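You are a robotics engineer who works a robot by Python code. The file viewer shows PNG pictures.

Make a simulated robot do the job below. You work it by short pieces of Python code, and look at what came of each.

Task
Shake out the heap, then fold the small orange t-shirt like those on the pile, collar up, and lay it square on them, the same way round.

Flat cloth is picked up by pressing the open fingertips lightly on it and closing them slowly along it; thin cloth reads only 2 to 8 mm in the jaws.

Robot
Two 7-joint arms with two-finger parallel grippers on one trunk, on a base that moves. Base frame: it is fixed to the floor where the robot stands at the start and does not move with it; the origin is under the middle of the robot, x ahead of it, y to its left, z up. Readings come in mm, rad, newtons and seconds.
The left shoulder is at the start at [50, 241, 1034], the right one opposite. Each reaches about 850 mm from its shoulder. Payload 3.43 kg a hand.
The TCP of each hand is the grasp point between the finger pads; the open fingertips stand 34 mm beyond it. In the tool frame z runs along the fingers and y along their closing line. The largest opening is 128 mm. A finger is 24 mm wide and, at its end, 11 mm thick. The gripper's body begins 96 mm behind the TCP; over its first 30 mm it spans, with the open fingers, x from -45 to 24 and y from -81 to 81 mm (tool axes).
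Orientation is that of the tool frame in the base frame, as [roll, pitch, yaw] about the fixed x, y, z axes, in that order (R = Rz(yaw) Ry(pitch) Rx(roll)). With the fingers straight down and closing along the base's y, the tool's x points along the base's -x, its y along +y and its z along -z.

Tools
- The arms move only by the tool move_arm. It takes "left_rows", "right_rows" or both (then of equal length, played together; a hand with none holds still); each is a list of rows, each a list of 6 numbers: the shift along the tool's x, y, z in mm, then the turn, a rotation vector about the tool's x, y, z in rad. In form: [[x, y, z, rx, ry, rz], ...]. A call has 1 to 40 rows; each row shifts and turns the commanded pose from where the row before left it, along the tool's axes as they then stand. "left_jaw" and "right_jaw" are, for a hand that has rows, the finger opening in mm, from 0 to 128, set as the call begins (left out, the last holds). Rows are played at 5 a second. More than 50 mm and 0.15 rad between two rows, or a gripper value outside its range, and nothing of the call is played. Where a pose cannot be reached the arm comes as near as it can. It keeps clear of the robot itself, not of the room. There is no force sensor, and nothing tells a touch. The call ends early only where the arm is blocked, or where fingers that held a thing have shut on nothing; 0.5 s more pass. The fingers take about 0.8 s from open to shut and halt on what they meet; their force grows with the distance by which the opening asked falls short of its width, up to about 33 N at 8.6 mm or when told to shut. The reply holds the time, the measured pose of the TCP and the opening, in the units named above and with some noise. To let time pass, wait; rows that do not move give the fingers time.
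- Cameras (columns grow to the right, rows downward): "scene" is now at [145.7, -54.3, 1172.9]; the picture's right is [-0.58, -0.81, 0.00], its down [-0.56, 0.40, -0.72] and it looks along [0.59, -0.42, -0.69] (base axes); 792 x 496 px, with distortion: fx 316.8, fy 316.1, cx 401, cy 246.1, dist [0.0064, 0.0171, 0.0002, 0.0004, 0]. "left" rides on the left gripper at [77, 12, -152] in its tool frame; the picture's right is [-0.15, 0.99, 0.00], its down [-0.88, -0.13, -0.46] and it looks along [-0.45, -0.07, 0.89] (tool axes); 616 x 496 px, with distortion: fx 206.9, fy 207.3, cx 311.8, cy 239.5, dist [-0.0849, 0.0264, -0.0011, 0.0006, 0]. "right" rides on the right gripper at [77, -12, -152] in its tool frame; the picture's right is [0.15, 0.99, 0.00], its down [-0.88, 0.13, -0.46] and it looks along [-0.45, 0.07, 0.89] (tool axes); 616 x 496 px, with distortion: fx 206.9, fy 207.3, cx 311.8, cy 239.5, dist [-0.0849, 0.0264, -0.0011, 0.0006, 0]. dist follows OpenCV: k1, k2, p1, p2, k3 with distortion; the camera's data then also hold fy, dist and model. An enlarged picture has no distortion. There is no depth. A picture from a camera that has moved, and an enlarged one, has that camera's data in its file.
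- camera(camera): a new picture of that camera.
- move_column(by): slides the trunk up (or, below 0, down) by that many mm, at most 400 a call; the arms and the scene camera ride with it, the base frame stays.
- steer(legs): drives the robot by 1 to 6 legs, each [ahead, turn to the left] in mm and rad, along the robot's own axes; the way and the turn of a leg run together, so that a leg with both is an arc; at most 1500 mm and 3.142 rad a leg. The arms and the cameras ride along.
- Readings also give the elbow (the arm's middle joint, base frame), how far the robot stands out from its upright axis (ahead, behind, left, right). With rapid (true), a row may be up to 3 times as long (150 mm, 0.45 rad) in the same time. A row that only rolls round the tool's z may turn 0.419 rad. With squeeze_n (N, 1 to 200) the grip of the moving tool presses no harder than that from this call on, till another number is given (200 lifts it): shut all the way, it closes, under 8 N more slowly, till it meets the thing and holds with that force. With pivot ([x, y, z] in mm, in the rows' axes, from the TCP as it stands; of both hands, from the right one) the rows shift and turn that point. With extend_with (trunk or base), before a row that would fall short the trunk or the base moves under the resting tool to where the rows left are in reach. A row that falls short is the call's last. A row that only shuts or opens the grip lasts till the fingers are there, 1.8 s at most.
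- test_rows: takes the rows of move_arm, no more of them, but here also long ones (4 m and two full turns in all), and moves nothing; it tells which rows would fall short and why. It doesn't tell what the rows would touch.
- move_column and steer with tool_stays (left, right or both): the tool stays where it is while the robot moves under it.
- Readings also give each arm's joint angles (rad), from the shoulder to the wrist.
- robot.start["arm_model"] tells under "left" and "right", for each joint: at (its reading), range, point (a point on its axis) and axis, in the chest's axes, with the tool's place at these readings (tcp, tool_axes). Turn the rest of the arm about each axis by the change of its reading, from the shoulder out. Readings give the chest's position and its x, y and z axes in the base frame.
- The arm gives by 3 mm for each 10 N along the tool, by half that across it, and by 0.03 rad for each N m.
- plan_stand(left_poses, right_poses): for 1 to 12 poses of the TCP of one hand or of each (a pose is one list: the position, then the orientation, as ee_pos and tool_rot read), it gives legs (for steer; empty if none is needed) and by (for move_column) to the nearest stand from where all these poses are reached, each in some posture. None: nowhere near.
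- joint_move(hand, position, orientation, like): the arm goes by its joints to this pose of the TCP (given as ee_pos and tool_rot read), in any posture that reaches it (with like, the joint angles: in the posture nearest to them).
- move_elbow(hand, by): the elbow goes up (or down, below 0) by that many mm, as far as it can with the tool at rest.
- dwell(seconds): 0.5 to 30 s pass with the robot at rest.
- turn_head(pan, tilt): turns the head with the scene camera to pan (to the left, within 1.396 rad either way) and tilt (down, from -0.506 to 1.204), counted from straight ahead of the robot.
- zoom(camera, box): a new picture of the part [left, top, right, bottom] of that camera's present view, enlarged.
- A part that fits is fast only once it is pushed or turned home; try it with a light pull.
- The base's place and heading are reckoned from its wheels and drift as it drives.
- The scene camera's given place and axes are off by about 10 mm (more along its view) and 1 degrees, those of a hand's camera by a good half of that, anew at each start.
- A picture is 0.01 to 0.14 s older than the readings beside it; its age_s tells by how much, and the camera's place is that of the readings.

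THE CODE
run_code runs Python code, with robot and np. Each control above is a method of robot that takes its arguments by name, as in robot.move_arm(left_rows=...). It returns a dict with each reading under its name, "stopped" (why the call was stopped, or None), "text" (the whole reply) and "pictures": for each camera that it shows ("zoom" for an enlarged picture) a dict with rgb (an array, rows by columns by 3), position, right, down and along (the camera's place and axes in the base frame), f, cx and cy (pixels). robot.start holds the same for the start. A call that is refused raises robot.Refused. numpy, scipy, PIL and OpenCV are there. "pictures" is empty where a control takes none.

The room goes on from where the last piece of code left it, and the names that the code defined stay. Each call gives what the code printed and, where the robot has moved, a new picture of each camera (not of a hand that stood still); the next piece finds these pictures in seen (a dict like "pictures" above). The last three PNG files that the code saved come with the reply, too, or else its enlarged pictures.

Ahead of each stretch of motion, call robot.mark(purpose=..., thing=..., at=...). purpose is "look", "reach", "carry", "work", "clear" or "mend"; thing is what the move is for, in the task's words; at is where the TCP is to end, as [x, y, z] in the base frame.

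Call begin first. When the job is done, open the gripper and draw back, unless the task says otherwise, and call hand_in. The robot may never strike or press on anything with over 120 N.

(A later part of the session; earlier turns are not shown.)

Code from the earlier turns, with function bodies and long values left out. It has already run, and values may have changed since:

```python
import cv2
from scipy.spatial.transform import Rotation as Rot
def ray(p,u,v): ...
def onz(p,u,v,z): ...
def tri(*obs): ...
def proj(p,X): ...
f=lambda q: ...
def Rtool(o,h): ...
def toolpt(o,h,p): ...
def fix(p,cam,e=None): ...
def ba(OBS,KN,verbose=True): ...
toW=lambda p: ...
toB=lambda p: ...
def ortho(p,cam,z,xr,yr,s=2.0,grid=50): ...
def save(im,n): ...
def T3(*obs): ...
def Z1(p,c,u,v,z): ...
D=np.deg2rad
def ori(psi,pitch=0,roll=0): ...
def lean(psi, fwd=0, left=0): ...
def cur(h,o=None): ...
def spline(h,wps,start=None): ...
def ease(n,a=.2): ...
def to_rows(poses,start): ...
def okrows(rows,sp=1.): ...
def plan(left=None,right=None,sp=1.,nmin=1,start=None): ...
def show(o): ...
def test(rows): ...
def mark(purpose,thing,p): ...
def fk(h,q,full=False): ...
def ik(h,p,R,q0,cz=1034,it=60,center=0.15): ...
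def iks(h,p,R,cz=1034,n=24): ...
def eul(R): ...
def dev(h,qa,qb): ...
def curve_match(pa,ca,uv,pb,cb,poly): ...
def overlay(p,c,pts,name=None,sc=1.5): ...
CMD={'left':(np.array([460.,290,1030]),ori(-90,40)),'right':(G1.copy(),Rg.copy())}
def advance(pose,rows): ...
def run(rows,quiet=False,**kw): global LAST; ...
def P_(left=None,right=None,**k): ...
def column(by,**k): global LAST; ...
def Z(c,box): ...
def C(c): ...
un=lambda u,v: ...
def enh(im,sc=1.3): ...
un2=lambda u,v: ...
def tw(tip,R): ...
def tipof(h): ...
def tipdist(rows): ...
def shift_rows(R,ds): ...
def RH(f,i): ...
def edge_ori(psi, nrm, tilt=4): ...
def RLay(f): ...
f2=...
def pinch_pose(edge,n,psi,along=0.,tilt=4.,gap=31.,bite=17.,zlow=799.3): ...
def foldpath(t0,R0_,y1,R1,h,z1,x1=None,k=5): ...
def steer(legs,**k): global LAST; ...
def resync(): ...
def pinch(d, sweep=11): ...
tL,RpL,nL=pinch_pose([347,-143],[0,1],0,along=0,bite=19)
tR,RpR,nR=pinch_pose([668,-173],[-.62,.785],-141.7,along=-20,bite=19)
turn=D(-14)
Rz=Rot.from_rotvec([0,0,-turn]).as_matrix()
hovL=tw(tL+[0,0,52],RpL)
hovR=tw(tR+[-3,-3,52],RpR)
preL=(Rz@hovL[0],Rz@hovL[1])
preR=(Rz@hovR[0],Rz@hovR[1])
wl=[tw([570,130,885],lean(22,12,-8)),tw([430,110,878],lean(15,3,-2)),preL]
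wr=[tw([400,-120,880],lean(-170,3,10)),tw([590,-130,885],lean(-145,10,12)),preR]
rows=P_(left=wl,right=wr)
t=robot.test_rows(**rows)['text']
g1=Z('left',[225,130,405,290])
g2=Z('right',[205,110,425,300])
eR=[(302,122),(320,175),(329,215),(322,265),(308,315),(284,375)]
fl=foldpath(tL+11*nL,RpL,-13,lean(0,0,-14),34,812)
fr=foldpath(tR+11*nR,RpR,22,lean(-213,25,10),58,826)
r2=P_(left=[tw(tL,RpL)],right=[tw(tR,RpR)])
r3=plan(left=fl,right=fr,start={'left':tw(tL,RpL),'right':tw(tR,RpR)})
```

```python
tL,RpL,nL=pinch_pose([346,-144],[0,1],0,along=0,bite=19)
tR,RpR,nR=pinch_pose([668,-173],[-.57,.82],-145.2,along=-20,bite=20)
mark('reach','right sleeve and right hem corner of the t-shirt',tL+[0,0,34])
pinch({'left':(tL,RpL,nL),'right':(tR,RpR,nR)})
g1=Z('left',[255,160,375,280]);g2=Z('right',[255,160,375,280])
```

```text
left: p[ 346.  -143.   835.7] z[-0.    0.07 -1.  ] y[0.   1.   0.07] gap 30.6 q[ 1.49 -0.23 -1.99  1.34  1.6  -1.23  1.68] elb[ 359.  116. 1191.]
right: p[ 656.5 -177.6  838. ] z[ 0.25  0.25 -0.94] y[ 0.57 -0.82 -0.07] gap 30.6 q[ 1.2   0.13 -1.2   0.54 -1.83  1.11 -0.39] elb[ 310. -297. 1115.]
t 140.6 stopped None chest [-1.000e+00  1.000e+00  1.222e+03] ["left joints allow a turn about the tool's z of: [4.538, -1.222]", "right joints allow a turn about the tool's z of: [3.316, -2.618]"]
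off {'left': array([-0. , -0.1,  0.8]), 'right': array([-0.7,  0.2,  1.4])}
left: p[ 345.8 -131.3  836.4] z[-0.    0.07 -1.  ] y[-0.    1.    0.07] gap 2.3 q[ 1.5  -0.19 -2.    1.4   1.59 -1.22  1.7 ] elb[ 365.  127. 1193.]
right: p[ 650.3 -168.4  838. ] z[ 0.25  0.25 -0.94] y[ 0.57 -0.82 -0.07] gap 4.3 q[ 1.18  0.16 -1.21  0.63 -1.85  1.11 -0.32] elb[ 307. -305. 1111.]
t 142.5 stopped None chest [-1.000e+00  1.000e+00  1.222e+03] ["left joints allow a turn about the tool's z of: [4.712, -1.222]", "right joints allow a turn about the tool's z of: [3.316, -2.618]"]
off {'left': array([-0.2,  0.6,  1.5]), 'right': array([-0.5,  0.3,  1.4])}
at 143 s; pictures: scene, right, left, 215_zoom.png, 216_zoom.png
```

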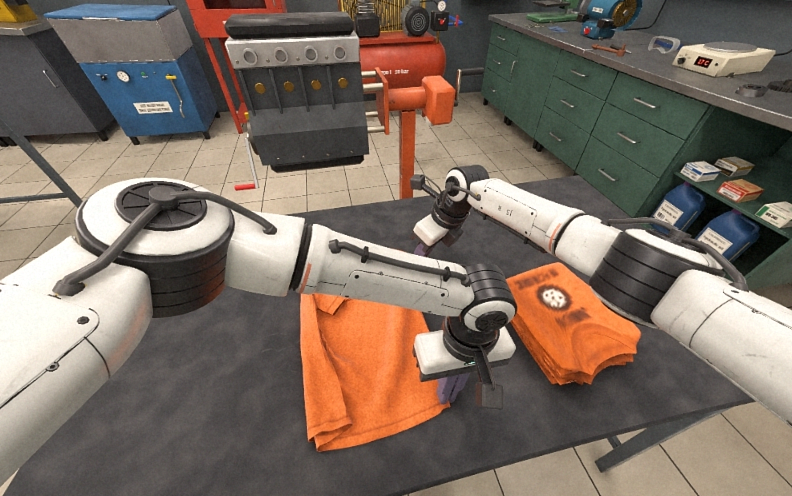

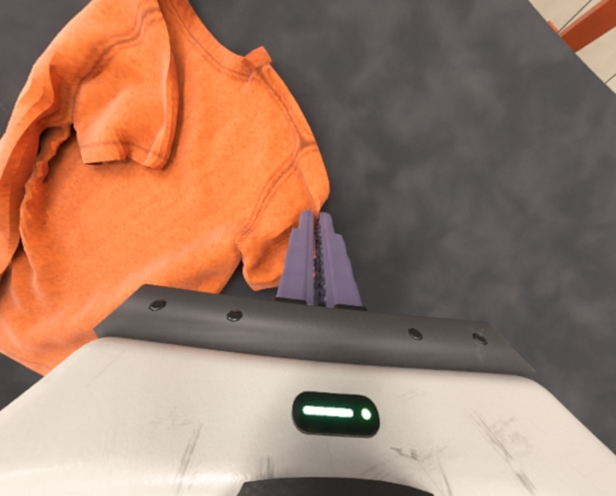

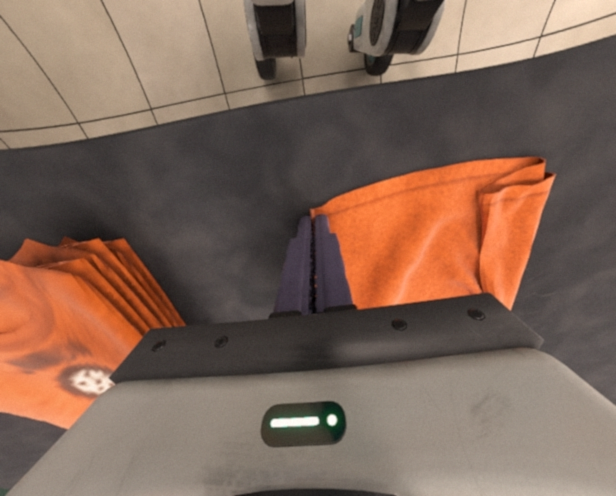

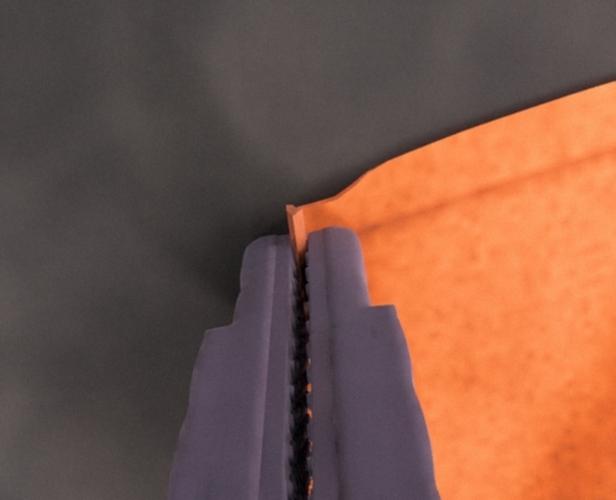

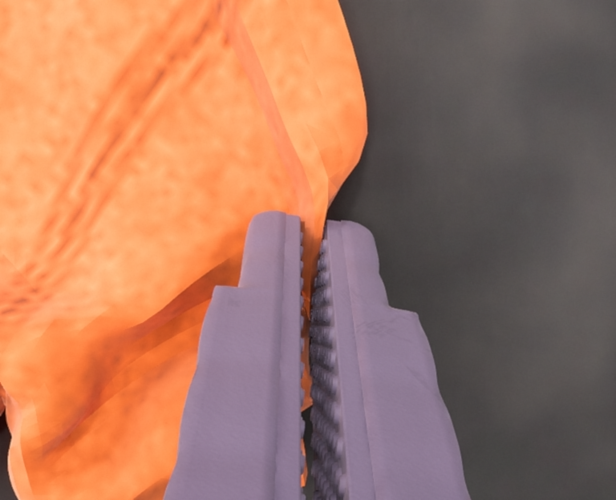

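```python
fl=foldpath(tipof('left'),RpL,-19,lean(0,0,-14),35,811);fr=foldpath(tipof('right'),RpR,26,lean(-211,25,10),58,826)
rows=P_(left=fl,right=fr,sp=.6,nmin=13);t=robot.test_rows(**rows)['text'];print(t)
if 'every row' in t:
    mark('work','fold the right side of the t-shirt in',fl[-1][0])
    run(rows,squeeze_n=200)
    save(np.hstack([ortho(C(c),c,812,(280,790),(-130,130),1.7) for c in('scene','right','left')]),'a.png')
```

```text
every row is in reach
left: p[346.3 -10.4 844.8] z[-0.   -0.24 -0.97] y[ 0.    0.97 -0.24] gap 2.3 q[ 1.57  0.41 -2.09  2.    1.28 -0.87  1.78] elb[ 376.  311. 1213.]
right: p[644.9  20.6 857.3] z[ 0.42  0.17 -0.89] y[-0.43 -0.83 -0.36] gap 4.1 q[ 1.16 -0.18 -1.29  0.66 -2.27  1.03  1.31] elb[ 309. -200. 1109.]
t 145.7 stopped None chest [-1.000e+00  1.000e+00  1.223e+03] ["left joints allow a turn about the tool's z of: [5.061, -1.396]", "right joints allow a turn about the tool's z of: [1.745, -4.363]"]
off {'left': array([0.3, 0.4, 0.8]), 'right': array([0.1, 0.4, 1. ])}
at 146 s; pictures: scene, right, left, a.png
```

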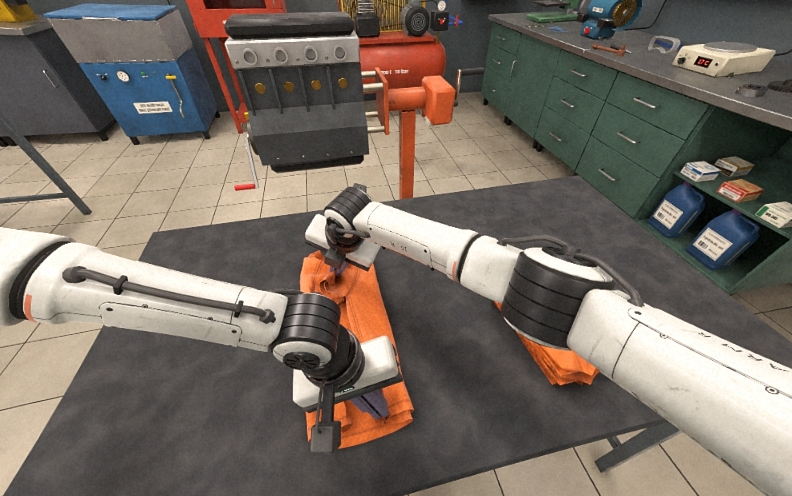

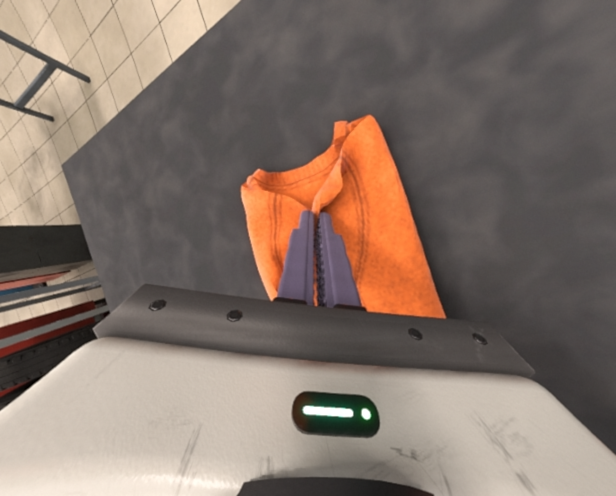

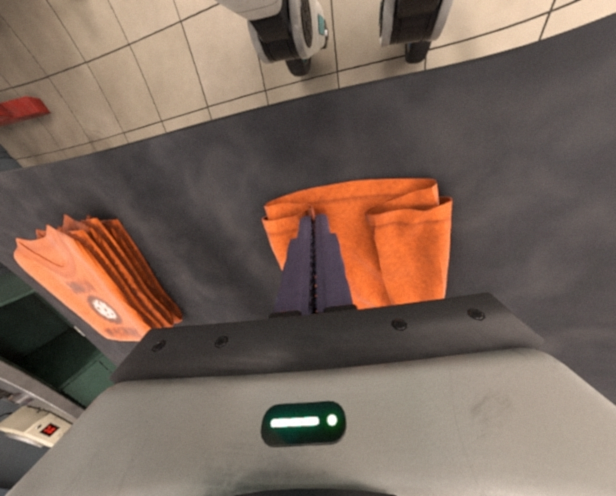

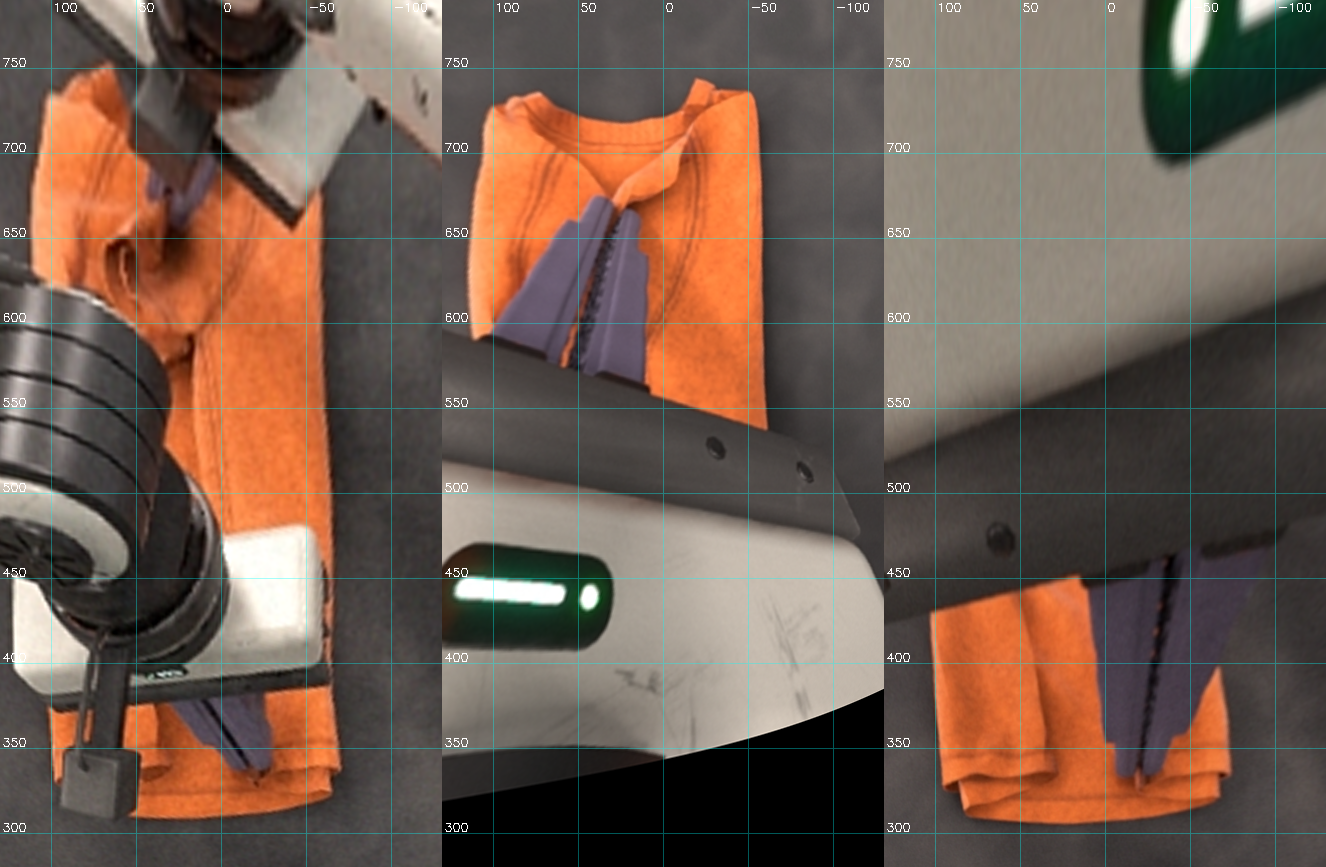

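```python
RL,RR=CMD['left'][1],CMD['right'][1]
mark('work','fold the right side of the t-shirt in',CMD['right'][0]+[0,-12,0])
run({'right_rows':shift_rows(RR,[[1,-4,0],[1,-5,0],[0,-4,0]])},quiet=True)
mark('clear','right side of the t-shirt',CMD['left'][0]+[0,35,60])
dl=np.array([0,1.,0]);dr=np.array([.4,.9,0])
seqL=[(1,1),(5,4),(7,3),(8,3),(8,8),(6,20),(2,25)];seqR=[(0,2),(3,6),(4,5),(5,6),(4,10),(2,18),(0,18)]
run({'left_rows':shift_rows(RL,[dl*a+[0,0,b] for a,b in seqL]),'right_rows':shift_rows(RR,[dr*a+[0,0,b] for a,b in seqR])},left_jaw=31,right_jaw=31)
save(np.hstack([ortho(C(c),c,812,(280,790),(-130,130),1.7) for c in('scene','right','left')]),'a.png')
```

```text
left: p[346.3  26.5 909.1] z[ 0.   -0.24 -0.97] y[ 0.    0.97 -0.24] gap 31.3 q[ 1.74  0.57 -2.05  2.16  1.43 -0.92  1.7 ] elb[ 358.  359. 1258.]
right: p[653.5  23.9 922.3] z[ 0.42  0.17 -0.89] y[-0.43 -0.83 -0.36] gap 31.1 q[ 1.27 -0.17 -1.25  0.72 -2.22  1.14  1.31] elb[ 319. -204. 1138.]
t 148.6 stopped None chest [-1.000e+00  1.000e+00  1.222e+03] ["left joints allow a turn about the tool's z of: [4.712, -1.396]", "right joints allow a turn about the tool's z of: [1.745, -4.363]"]
off {'left': array([0.3, 0.2, 1.1]), 'right': array([-0.6,  0.4,  1. ])}
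at 149 s; pictures: scene, right, left, a.png
```

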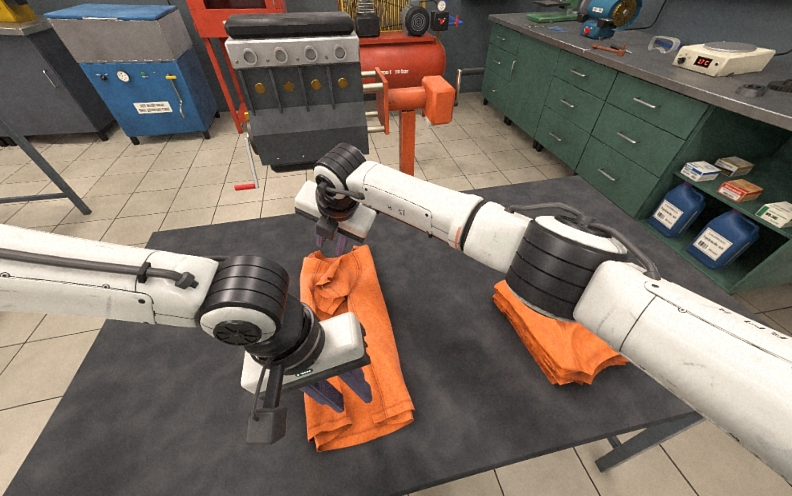

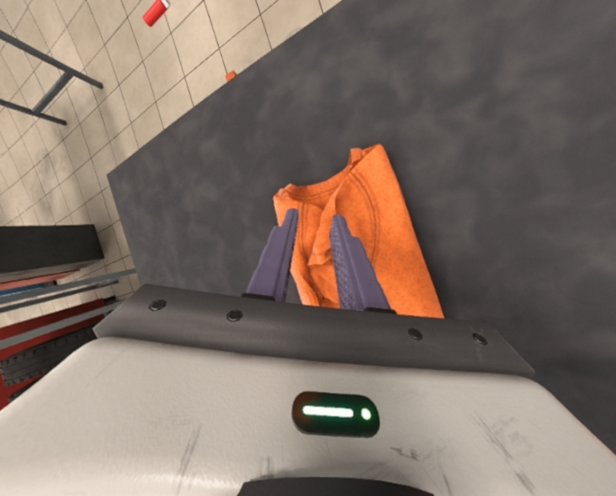

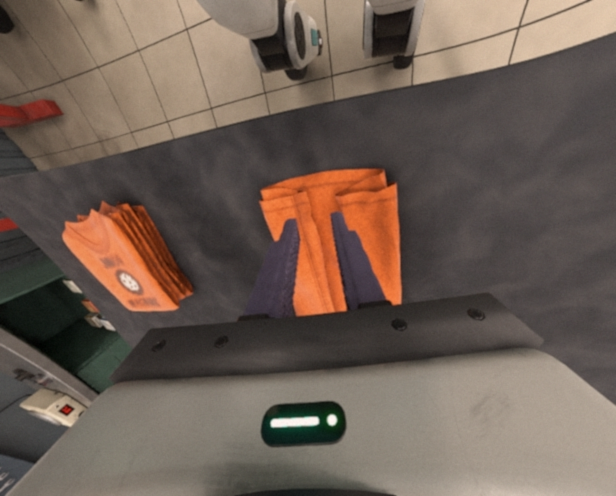

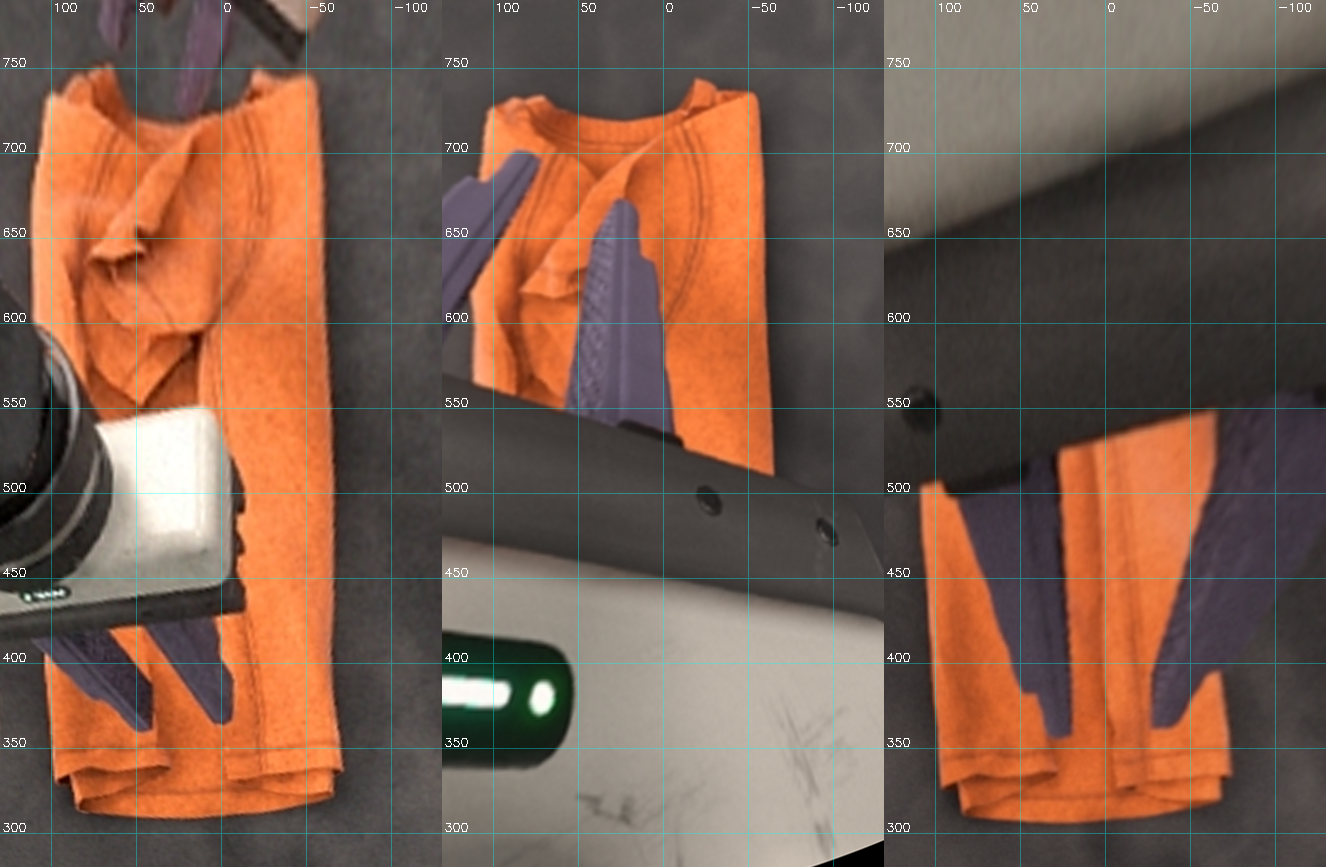

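```python
def toe(a): return [np.sin(D(a)),np.cos(D(a))]
sL=pinch_pose([715,104],[-.34,-.94],-20,along=36,tilt=7,bite=19)
sR=pinch_pose([721,-55],[-.34,.94],-160,along=-39,tilt=7,bite=19)
print(sL[0],sL[1][:,2],sR[0],sR[1][:,2])
wl=[tw([470,110,890],lean(-8,10,-14)),tw([620,125,880],lean(-15,26,-17)),tw(sL[0]+[-6,3,45],sL[1])]
wr=[tw([690,-45,880],lean(-185,32,16)),tw(sR[0]+[-6,-3,45],sR[1])]
rows=P_(left=wl,right=wr);st={'left':wl[-1],'right':wr[-1]}
r2=plan(left=[tw(*sL[:2])],right=[tw(*sR[:2])],start=st)
def halfpath(a,b,xe,zend=822):
    # a,b: tips after the pinch; mirror them across the fold, keeping their distance
    out=[[],[]];c0=(a+b)/2;v0=(a-b)/2;c1=np.array([xe,14.5,zend]);v1=np.array([-1.8,np.linalg.norm(v0),0])
    for s,z,psi,f,i in[(.07,850,32,31,19),(.25,905,58,22,23),(.5,925,90,12,26),(.76,895,125,5,23),(.93,850,150,1,19),(1,zend,160,0,17)]:
        c=c0+(c1-c0)*s;c[2]=z;v=v0+(v1-v0)*s
        out[0].append(tw(c+v,lean(-psi,f,-i)));out[1].append(tw(c-v,lean(-180+psi,f+3*(1-s),i)))
    return out
hl,hr=halfpath(sL[0]+11*sL[2],sR[0]+11*sR[2],333)
r3=plan(left=hl,right=hr,start={'left':tw(*sL[:2]),'right':tw(*sR[:2])})
allr={k:rows[k]+r2[k]+r3[k] for k in rows};print(len(rows['left_rows']),len(r2['left_rows']),len(allr['left_rows']),robot.test_rows(**allr)['text'])
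```

```text
[713.80952371 100.70868321 808.70541049] [ 0.51880495 -0.29374194 -0.80284313] [719.80952371 -51.70868321 809.15880582] [ 0.55915655  0.30429469 -0.77119952]
10 1 32 every row is in reach
at 149 s; pictures: scene
```

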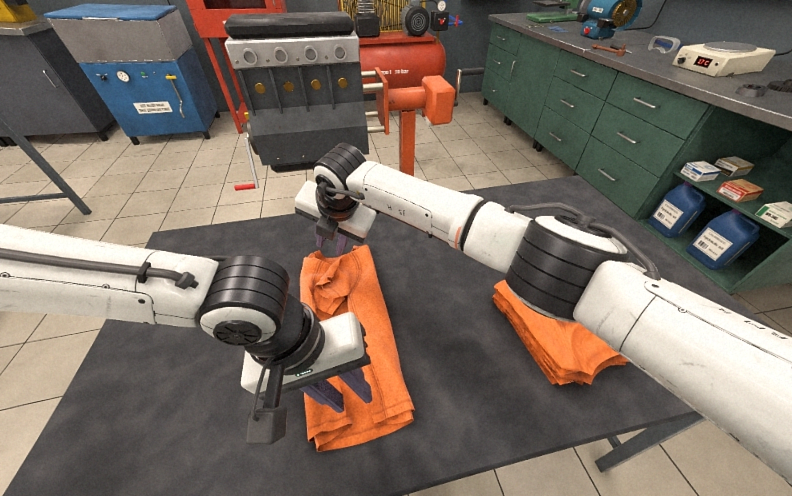

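```python
mark('reach','shoulder corners of the t-shirt',wl[-1][0])
run(rows)
g1=Z('left',[215,140,395,300]);g2=Z('right',[215,140,395,300])
sc=Z('scene',[265,240,455,460]);save(ortho(sc,'scene',812,(280,790),(-130,170),1.7),'a.png')
```

```text
left: p[690.4 114.4 881.5] z[ 0.52 -0.29 -0.8 ] y[ 0.34  0.93 -0.12] gap 31.3 q[ 1.55  0.56 -2.05  1.25  1.39 -0.5   0.69] elb[ 360.  356. 1204.]
right: p[694.1 -64.4 880.9] z[ 0.56  0.3  -0.77] y[ 0.34 -0.93 -0.12] gap 31.1 q[ 1.18  0.12 -1.34  0.86 -2.09  0.77  0.35] elb[ 309. -291. 1106.]
t 151.1 stopped None chest [-1.00e+00  1.00e+00  1.22e+03] ["left joints allow a turn about the tool's z of: [3.665, -2.443]", "right joints allow a turn about the tool's z of: [3.142, -3.491]"]
off {'left': array([0.2, 0.7, 0.5]), 'right': array([-0.7,  0.7,  0.5])}
at 151 s; pictures: scene, right, left, a.png
```

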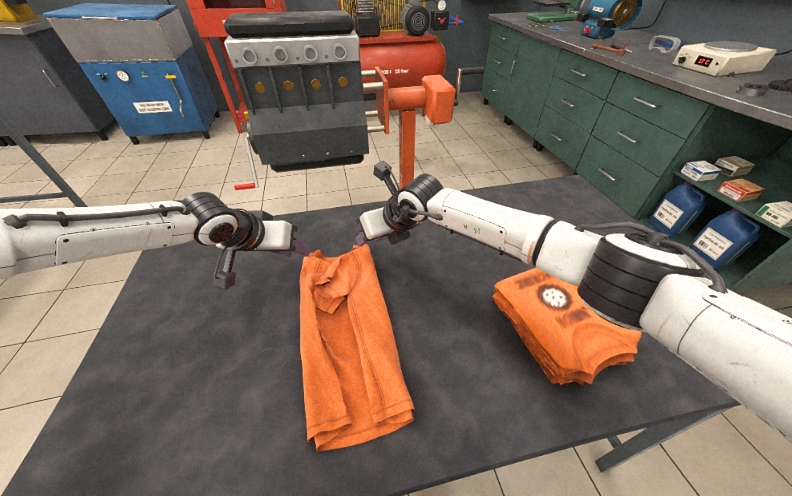

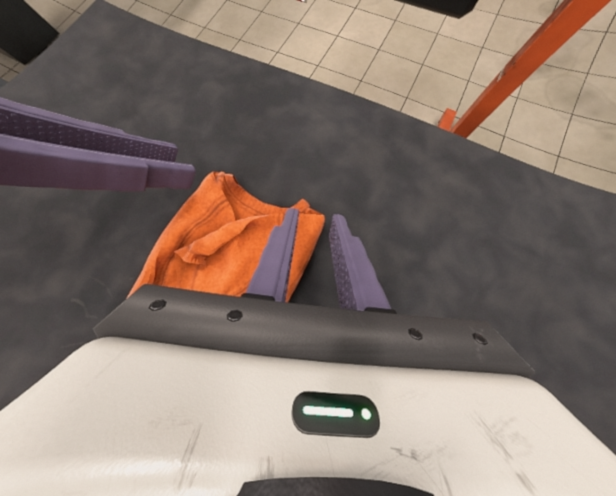

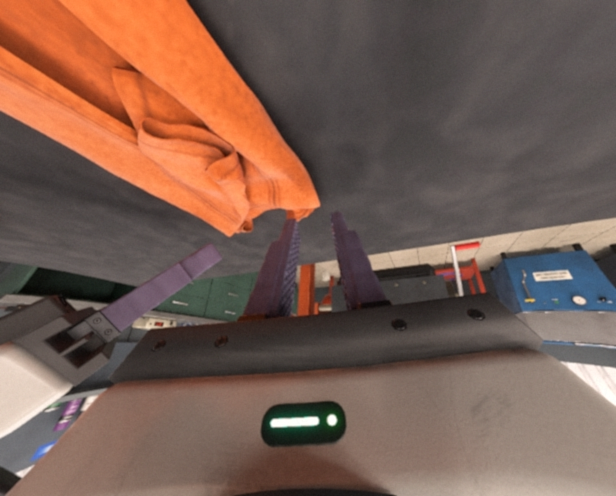

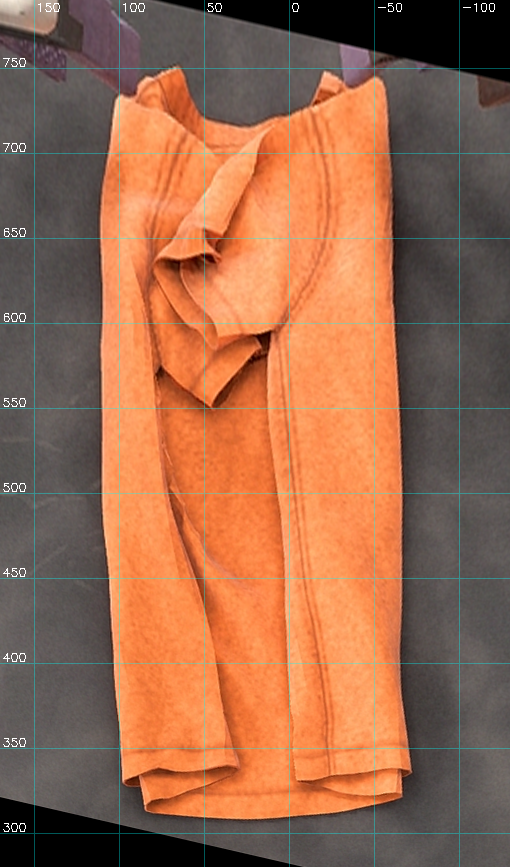

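```python
s1=Z('scene',[290,235,390,300]);g1=Z('left',[215,150,345,255]);g2=Z('right',[195,160,345,280])
```

```text
at 151 s; pictures: 237_zoom.png, 238_zoom.png, 239_zoom.png
```

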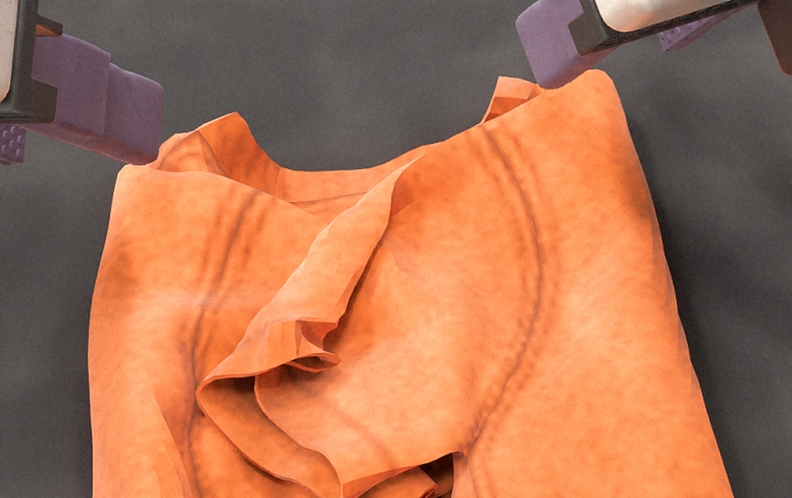

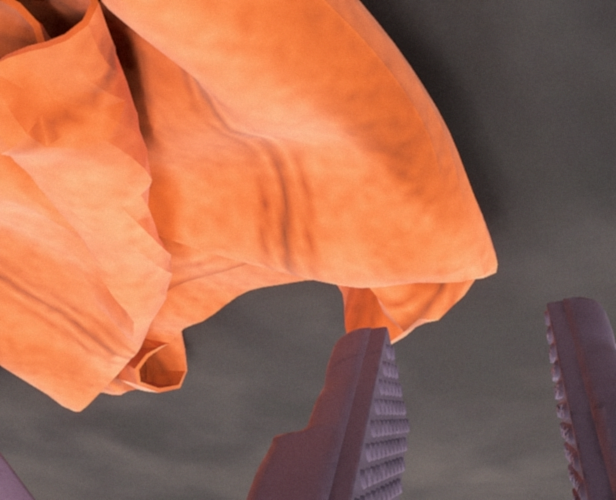

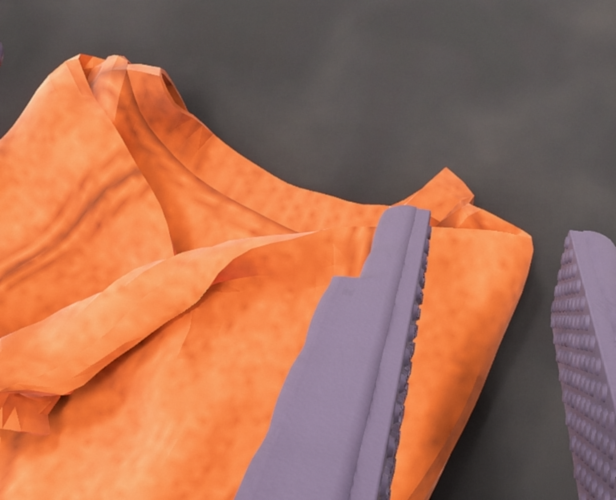

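```python
print('Lcorner',T3((s1,'scene',124,166),(g1,'left',495,272),(g2,'right',78,55)))
print('Rcorner',T3((s1,'scene',600,71),(g1,'left',79,411),(g2,'right',531,236)))
print('Lcollar',T3((s1,'scene',236,112),(g2,'right',163,68)),'Rcollar',T3((s1,'scene',499,77),(g2,'right',446,168)))
eL=[(495,265),(470,190),(445,125),(410,65),(365,5)]
for uv in[(114,200),(105,250),(92,300),(89,380)]: print('L',curve_match(s1,'scene',uv,g1,'left',eL))
eR=[(532,250),(515,310),(485,380),(455,450),(425,499)]
for uv in[(620,100),(635,150),(655,215),(675,300)]: print('R',curve_match(s1,'scene',uv,g2,'right',eR))
```

```text
Lcorner (array([727.5,  97.9, 815.8]), [1.5, 0.6, 2.0])
Rcorner (array([735.2, -53.6, 818.8]), [0.6, 1.6, 1.9])
Lcollar (array([730. ,  61.4, 829.5]), [0.7, 0.7]) Rcollar (array([743.4, -21.6, 814.7]), [1.1, 1.1])
L (array([714.1, 102.2, 816.4]), [0.2, 0.2])
L (array([696.4, 105.6, 813.1]), [0.1, 0.1])
L (array([676.1, 109.4, 813.2]), [0.1, 0.1])
L (array([648.7, 110.4, 811.7]), [2.0, 2.0])
R (array([725.4, -57.6, 813.8]), [0.1, 0.1])
R (array([709.3, -59.4, 806.1]), [0.0, 0.0])
R (array([679.6, -61.1, 805.8]), [0.0, 0.0])
R (array([655.3, -60.9, 792.7]), [1.6, 1.6])
at 151 s; pictures: none, as the robot has not moved
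```

```python
sL=pinch_pose([715,102],[-.34,-.94],-20,along=36,tilt=7,bite=19)
sR=pinch_pose([723,-57],[-.34,.94],-160,along=-39,tilt=7,bite=19)
mark('reach','shoulder corners of the t-shirt',tw(*sL[:2])[0])
pinch({'left':sL,'right':sR})
g1=Z('left',[245,150,385,280]);g2=Z('right',[245,150,385,280]);s1=Z('scene',[280,230,400,305])
```

```text
left: p[695.8 109.  836.8] z[ 0.52 -0.29 -0.8 ] y[ 0.34  0.93 -0.12] gap 31.3 q[ 1.45  0.49 -2.06  1.12  1.41 -0.42  0.66] elb[ 366.  335. 1178.]
right: p[702.7 -63.6 836.5] z[ 0.56  0.31 -0.77] y[ 0.34 -0.93 -0.12] gap 31.3 q[ 1.13  0.01 -1.32  0.61 -2.02  0.65  0.18] elb[ 305. -257. 1093.]
t 152.2 stopped None chest [-1.000e+00  1.000e+00  1.222e+03] ["left joints allow a turn about the tool's z of: [3.665, -2.443]", "right joints allow a turn about the tool's z of: [2.967, -3.142]"]
off {'left': array([-0.3,  0.3,  0.8]), 'right': array([-0.1,  0.4,  1.1])}
left: p[692.2  97.7 837.8] z[ 0.52 -0.3  -0.8 ] y[ 0.34  0.93 -0.13] gap 3.1 q[ 1.45  0.47 -2.06  1.13  1.37 -0.43  0.71] elb[ 367.  330. 1178.]
right: p[698.4 -53.2 837.2] z[ 0.56  0.3  -0.77] y[ 0.34 -0.93 -0.12] gap 4.0 q[ 1.13  0.   -1.34  0.64 -2.06  0.65  0.24] elb[ 306. -256. 1092.]
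t 154.4 stopped None chest [-1.000e+00  1.000e+00  1.222e+03] ["left joints allow a turn about the tool's z of: [3.665, -2.443]", "right joints allow a turn about the tool's z of: [2.967, -3.316]"]
off {'left': array([-0.3, -0.7,  1.8]), 'right': array([-0.6,  0.5,  1.8])}
at 154 s; pictures: scene, right, left, 242_zoom.png, 243_zoom.png, 244_zoom.png
```

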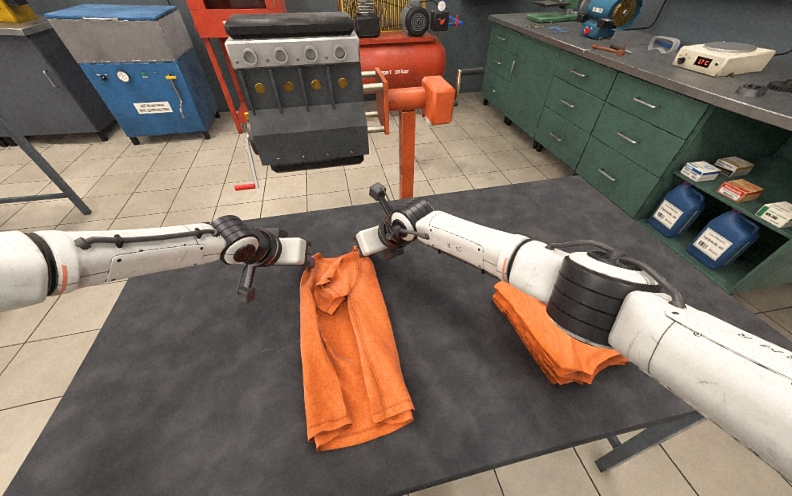

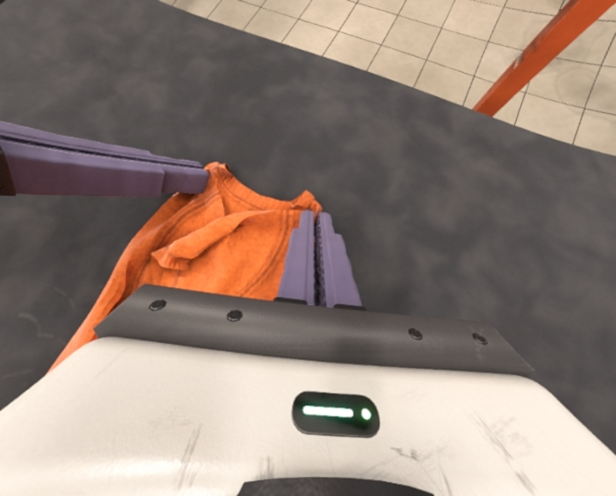

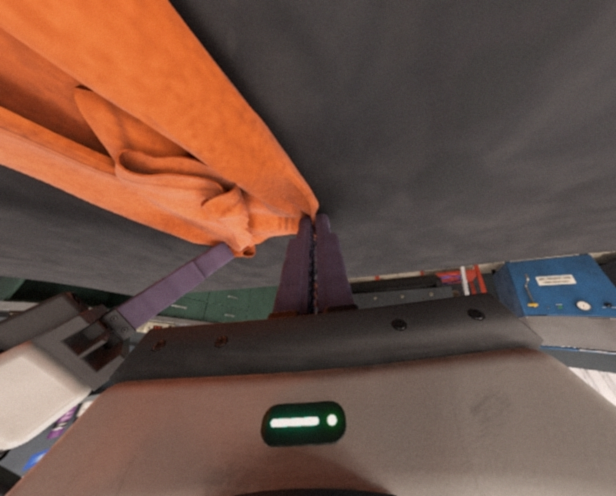

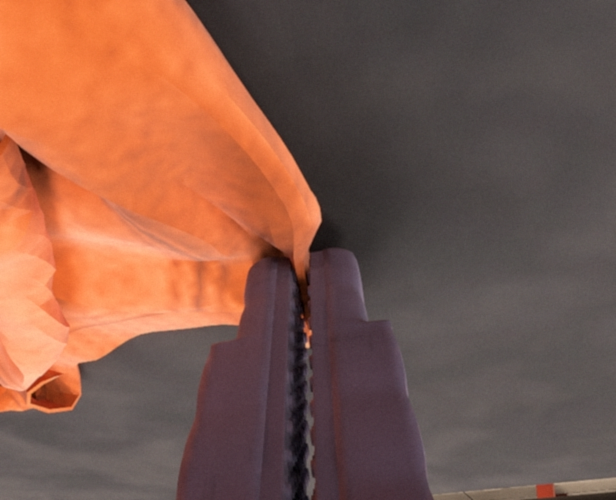

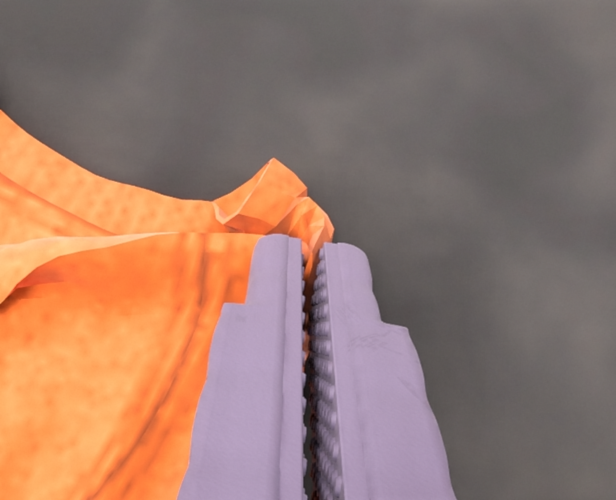

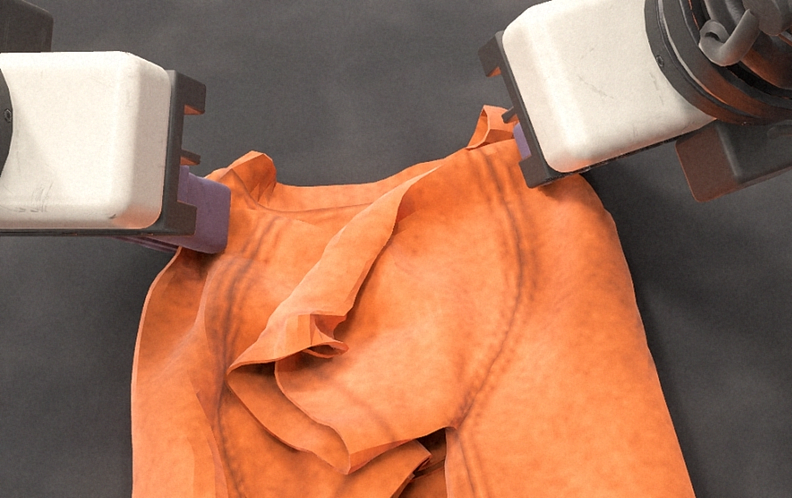

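```python
def halfpath(a,b,xe,zend=822,hw1=70):
    out=[[],[]];c0=(a+b)/2;v0=(a-b)/2;c1=np.array([xe,14,zend]);v1=np.array([-2.,hw1,0])
    for s,z,psi,f,i in[(.07,850,32,31,19),(.25,905,58,22,23),(.5,925,90,12,26),(.76,895,125,5,23),(.93,850,150,1,19),(1,zend,160,0,17)]:
        c=c0+(c1-c0)*s;c[2]=z;v=v0+(v1-v0)*min(1,s*2)
        out[0].append(tw(c+v,lean(-psi,f,-i)));out[1].append(tw(c-v,lean(-180+psi,f+3*(1-s),i)))
    return out
hl,hr=halfpath(tipof('left'),tipof('right'),334)
rows=P_(left=hl,right=hr,sp=.85);t=robot.test_rows(**rows)['text'];print(t,tipdist(rows))
if 'every row' in t:
    mark('work','fold the t-shirt in half, collar up',hl[-1][0])
    run(rows,squeeze_n=200)
    save(np.hstack([ortho(C(c),c,822,(260,580),(-130,160),1.7) for c in('scene','right','left')]),'a.png')
```

```text
every row is in reach [134. 135. 135. 135. 136. 138. 139. 141. 142. 143. 144. 144. 143. 143.
 143. 143. 143. 143. 143. 142. 142.]
left: p[332.1  93.7 854.8] z[ 0.   -0.29 -0.96] y[ 0.34 -0.9   0.28] gap 2.9 q[ 1.64  0.82 -2.2   2.24  1.21 -0.8  -1.19] elb[ 320.  427. 1224.]
right: p[336.4 -65.  854.8] z[ 0.    0.29 -0.96] y[0.35 0.9  0.27] gap 3.6 q[ 1.22  0.57 -1.67  2.01 -1.9   1.16 -1.43] elb[ 261. -421. 1126.]
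t 159.0 stopped None chest [-1.000e+00  1.000e+00  1.221e+03] ["left joints allow a turn about the tool's z of: [1.92, -4.363]", "right joints allow a turn about the tool's z of: [5.061, -1.571]"]
off {'left': array([ 0.1, -0.3,  0.3]), 'right': array([0.4, 0.9, 0.3])}
at 159 s; pictures: scene, right, left, a.png
```

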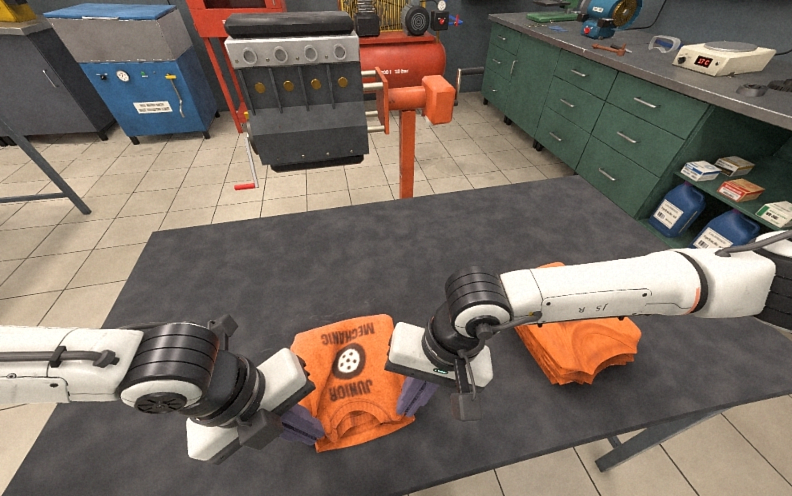

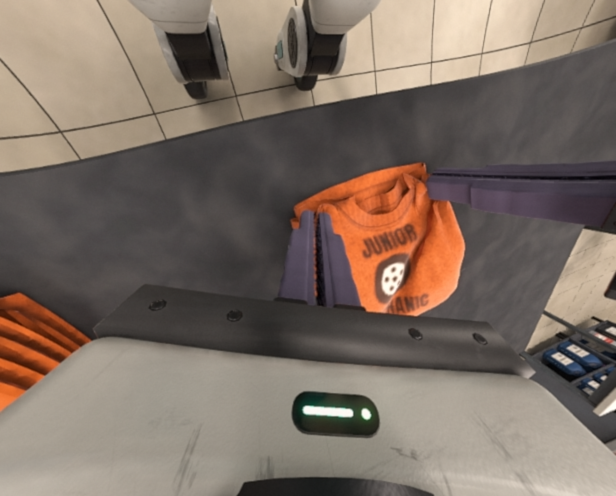

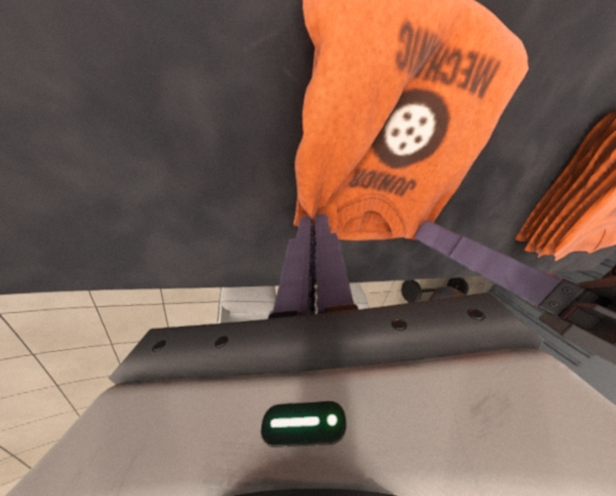

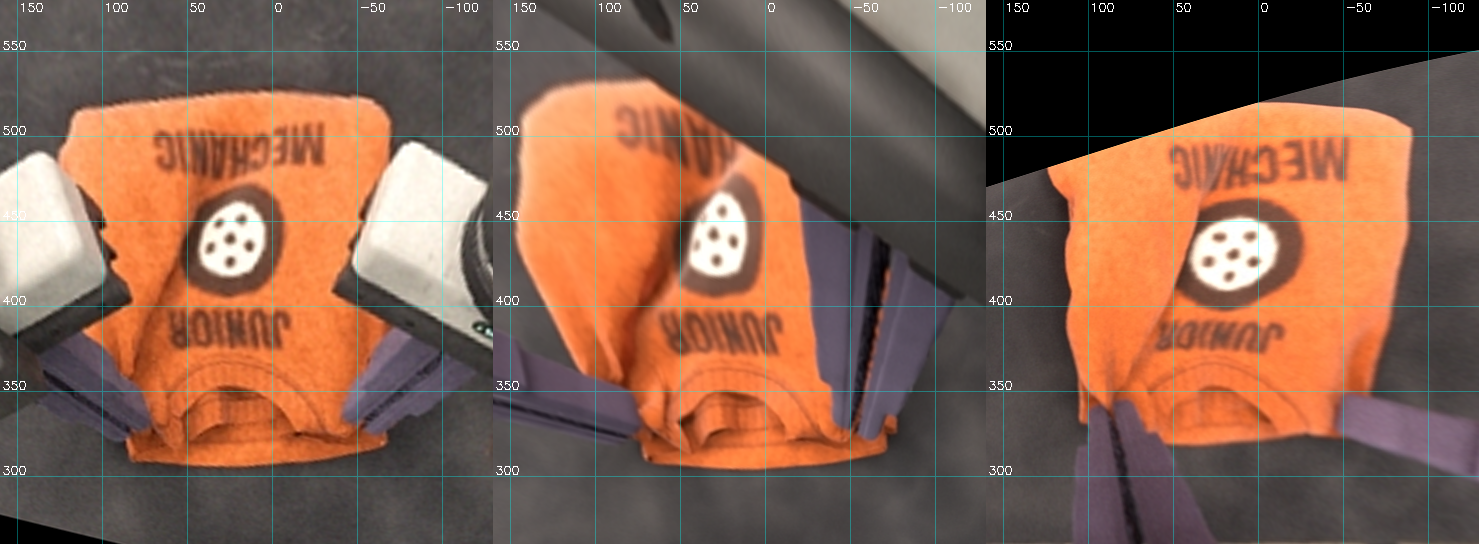

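```python
s1=Z('scene',[275,305,435,460]);g2=Z('right',[280,150,480,320]);g1=Z('left',[270,0,550,250])
save(cv2.resize(s1['rgb'],None,fx=1.5,fy=1.5,interpolation=cv2.INTER_CUBIC),'a.png');save(cv2.resize(g2['rgb'],None,fx=1.5,fy=1.5,interpolation=cv2.INTER_CUBIC),'b.png');save(cv2.resize(g1['rgb'],None,fx=1.5,fy=1.5,interpolation=cv2.INTER_CUBIC),'c.png')
```

```text
at 159 s; pictures: a.png, b.png, c.png
```

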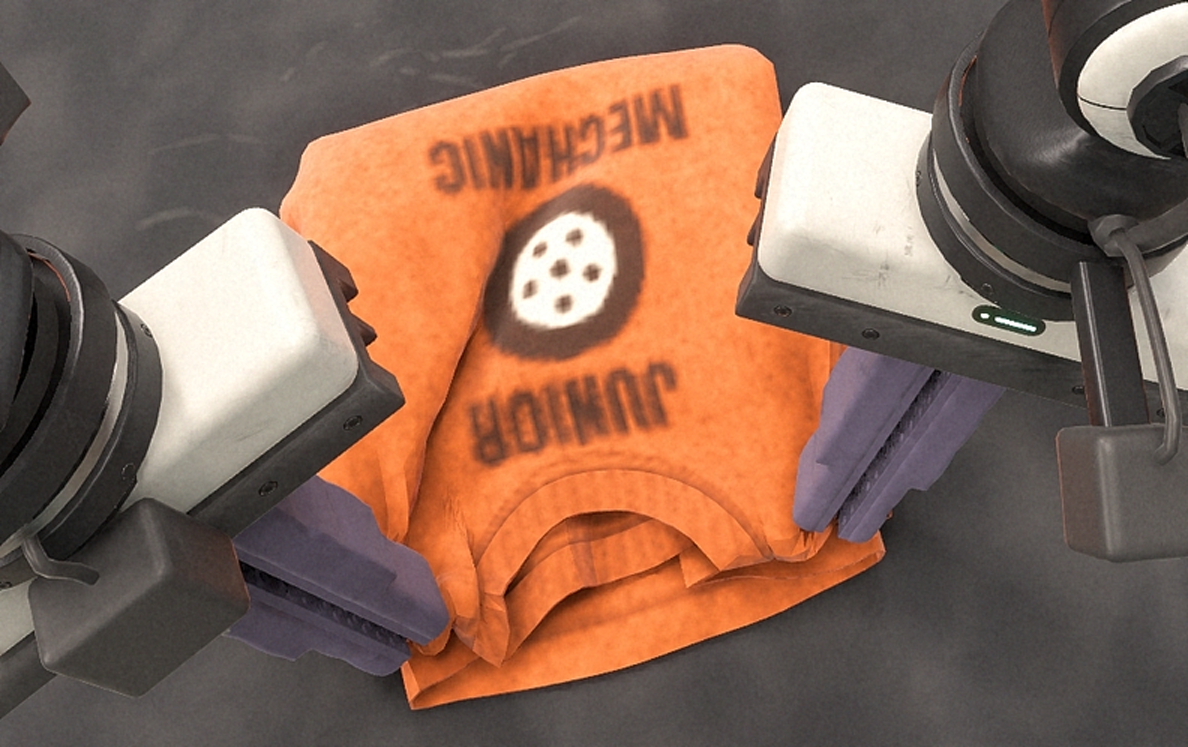

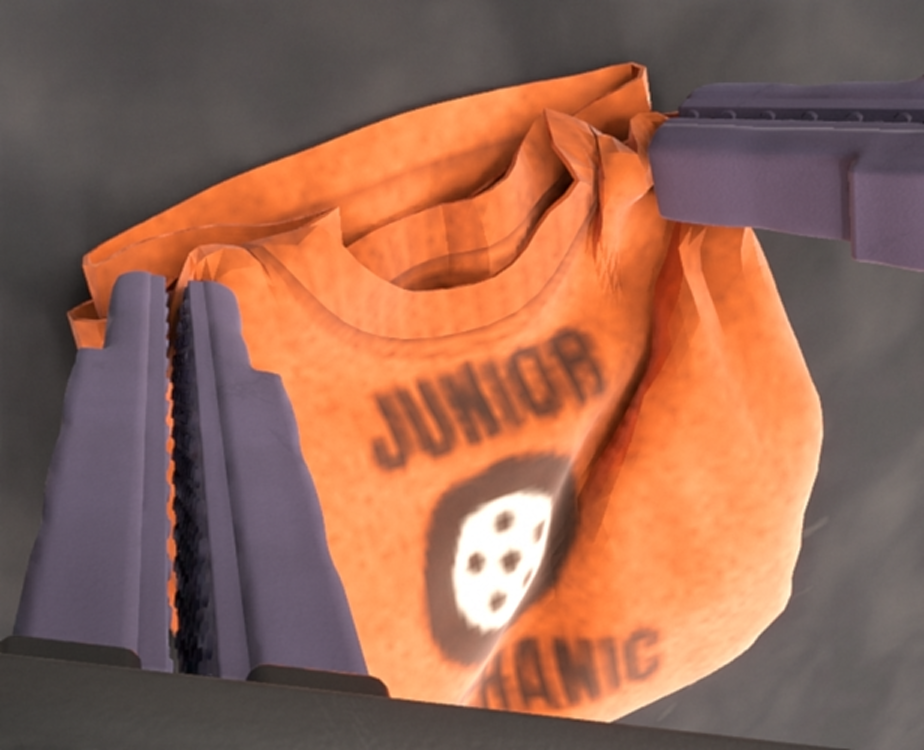

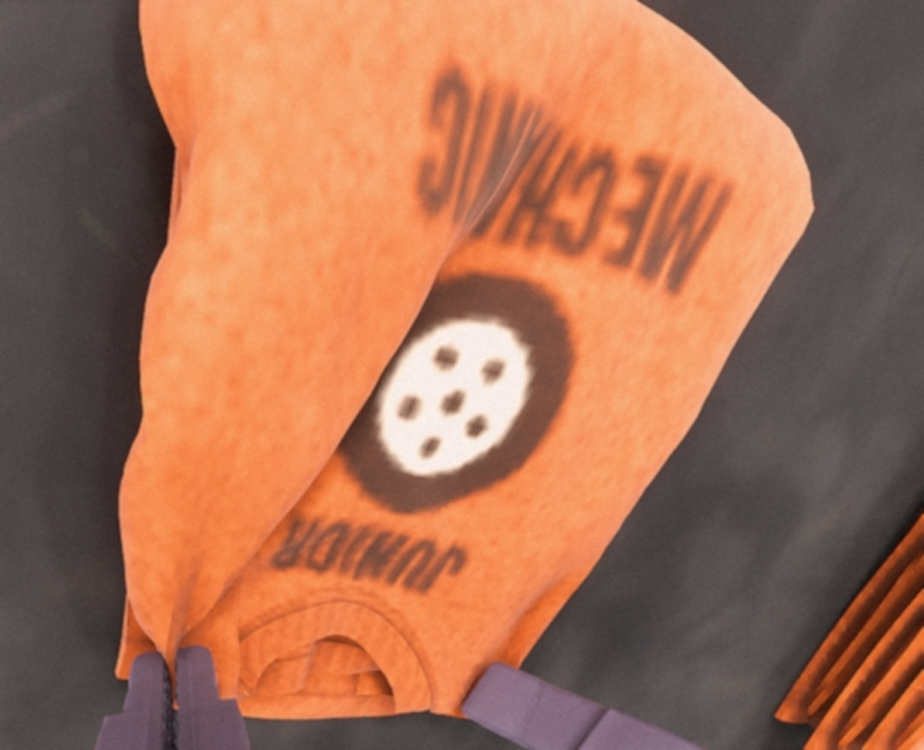

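```python
wl=[tw([326,94,828],lean(-166,0,-17)),tw([321,102,823],lean(-172,0,-17))]
wr=[tw([330,-57,827],lean(-14,0,17)),tw([325,-59,822],lean(-10,0,17))]
rows=P_(left=wl,right=wr,nmin=5);print(tipdist(rows))
mark('work','smooth the folded t-shirt at the collar',wl[-1][0])
run(rows)
save(np.hstack([ortho(C(c),c,825,(260,580),(-130,160),1.7) for c in('scene','right','left')]),'a.png')
s1=Z('scene',[275,305,435,460]);save(cv2.resize(s1['rgb'],None,fx=1.5,fy=1.5,interpolation=cv2.INTER_CUBIC),'b.png')
```

```text
[146. 151. 155. 160. 163.]
left: p[321.2 111.4 856.1] z[-0.   -0.29 -0.96] y[ 0.15 -0.95  0.29] gap 2.9 q[ 1.62  0.91 -2.2   2.29  1.18 -0.82 -1.43] elb[ 303.  447. 1220.]
right: p[325.  -68.6 854.8] z[ 0.    0.29 -0.96] y[0.17 0.94 0.29] gap 3.6 q[ 1.23  0.59 -1.7   2.05 -1.92  1.14 -1.58] elb[ 258. -426. 1131.]
t 160.8 stopped None chest [-1.000e+00  1.000e+00  1.222e+03] ["left joints allow a turn about the tool's z of: [1.745, -4.538]", "right joints allow a turn about the tool's z of: [5.236, -1.571]"]
off {'left': array([ 0.2, -0.5,  0.6]), 'right': array([-0. ,  0.4,  0.3])}
at 161 s; pictures: scene, right, left, a.png, b.png
```

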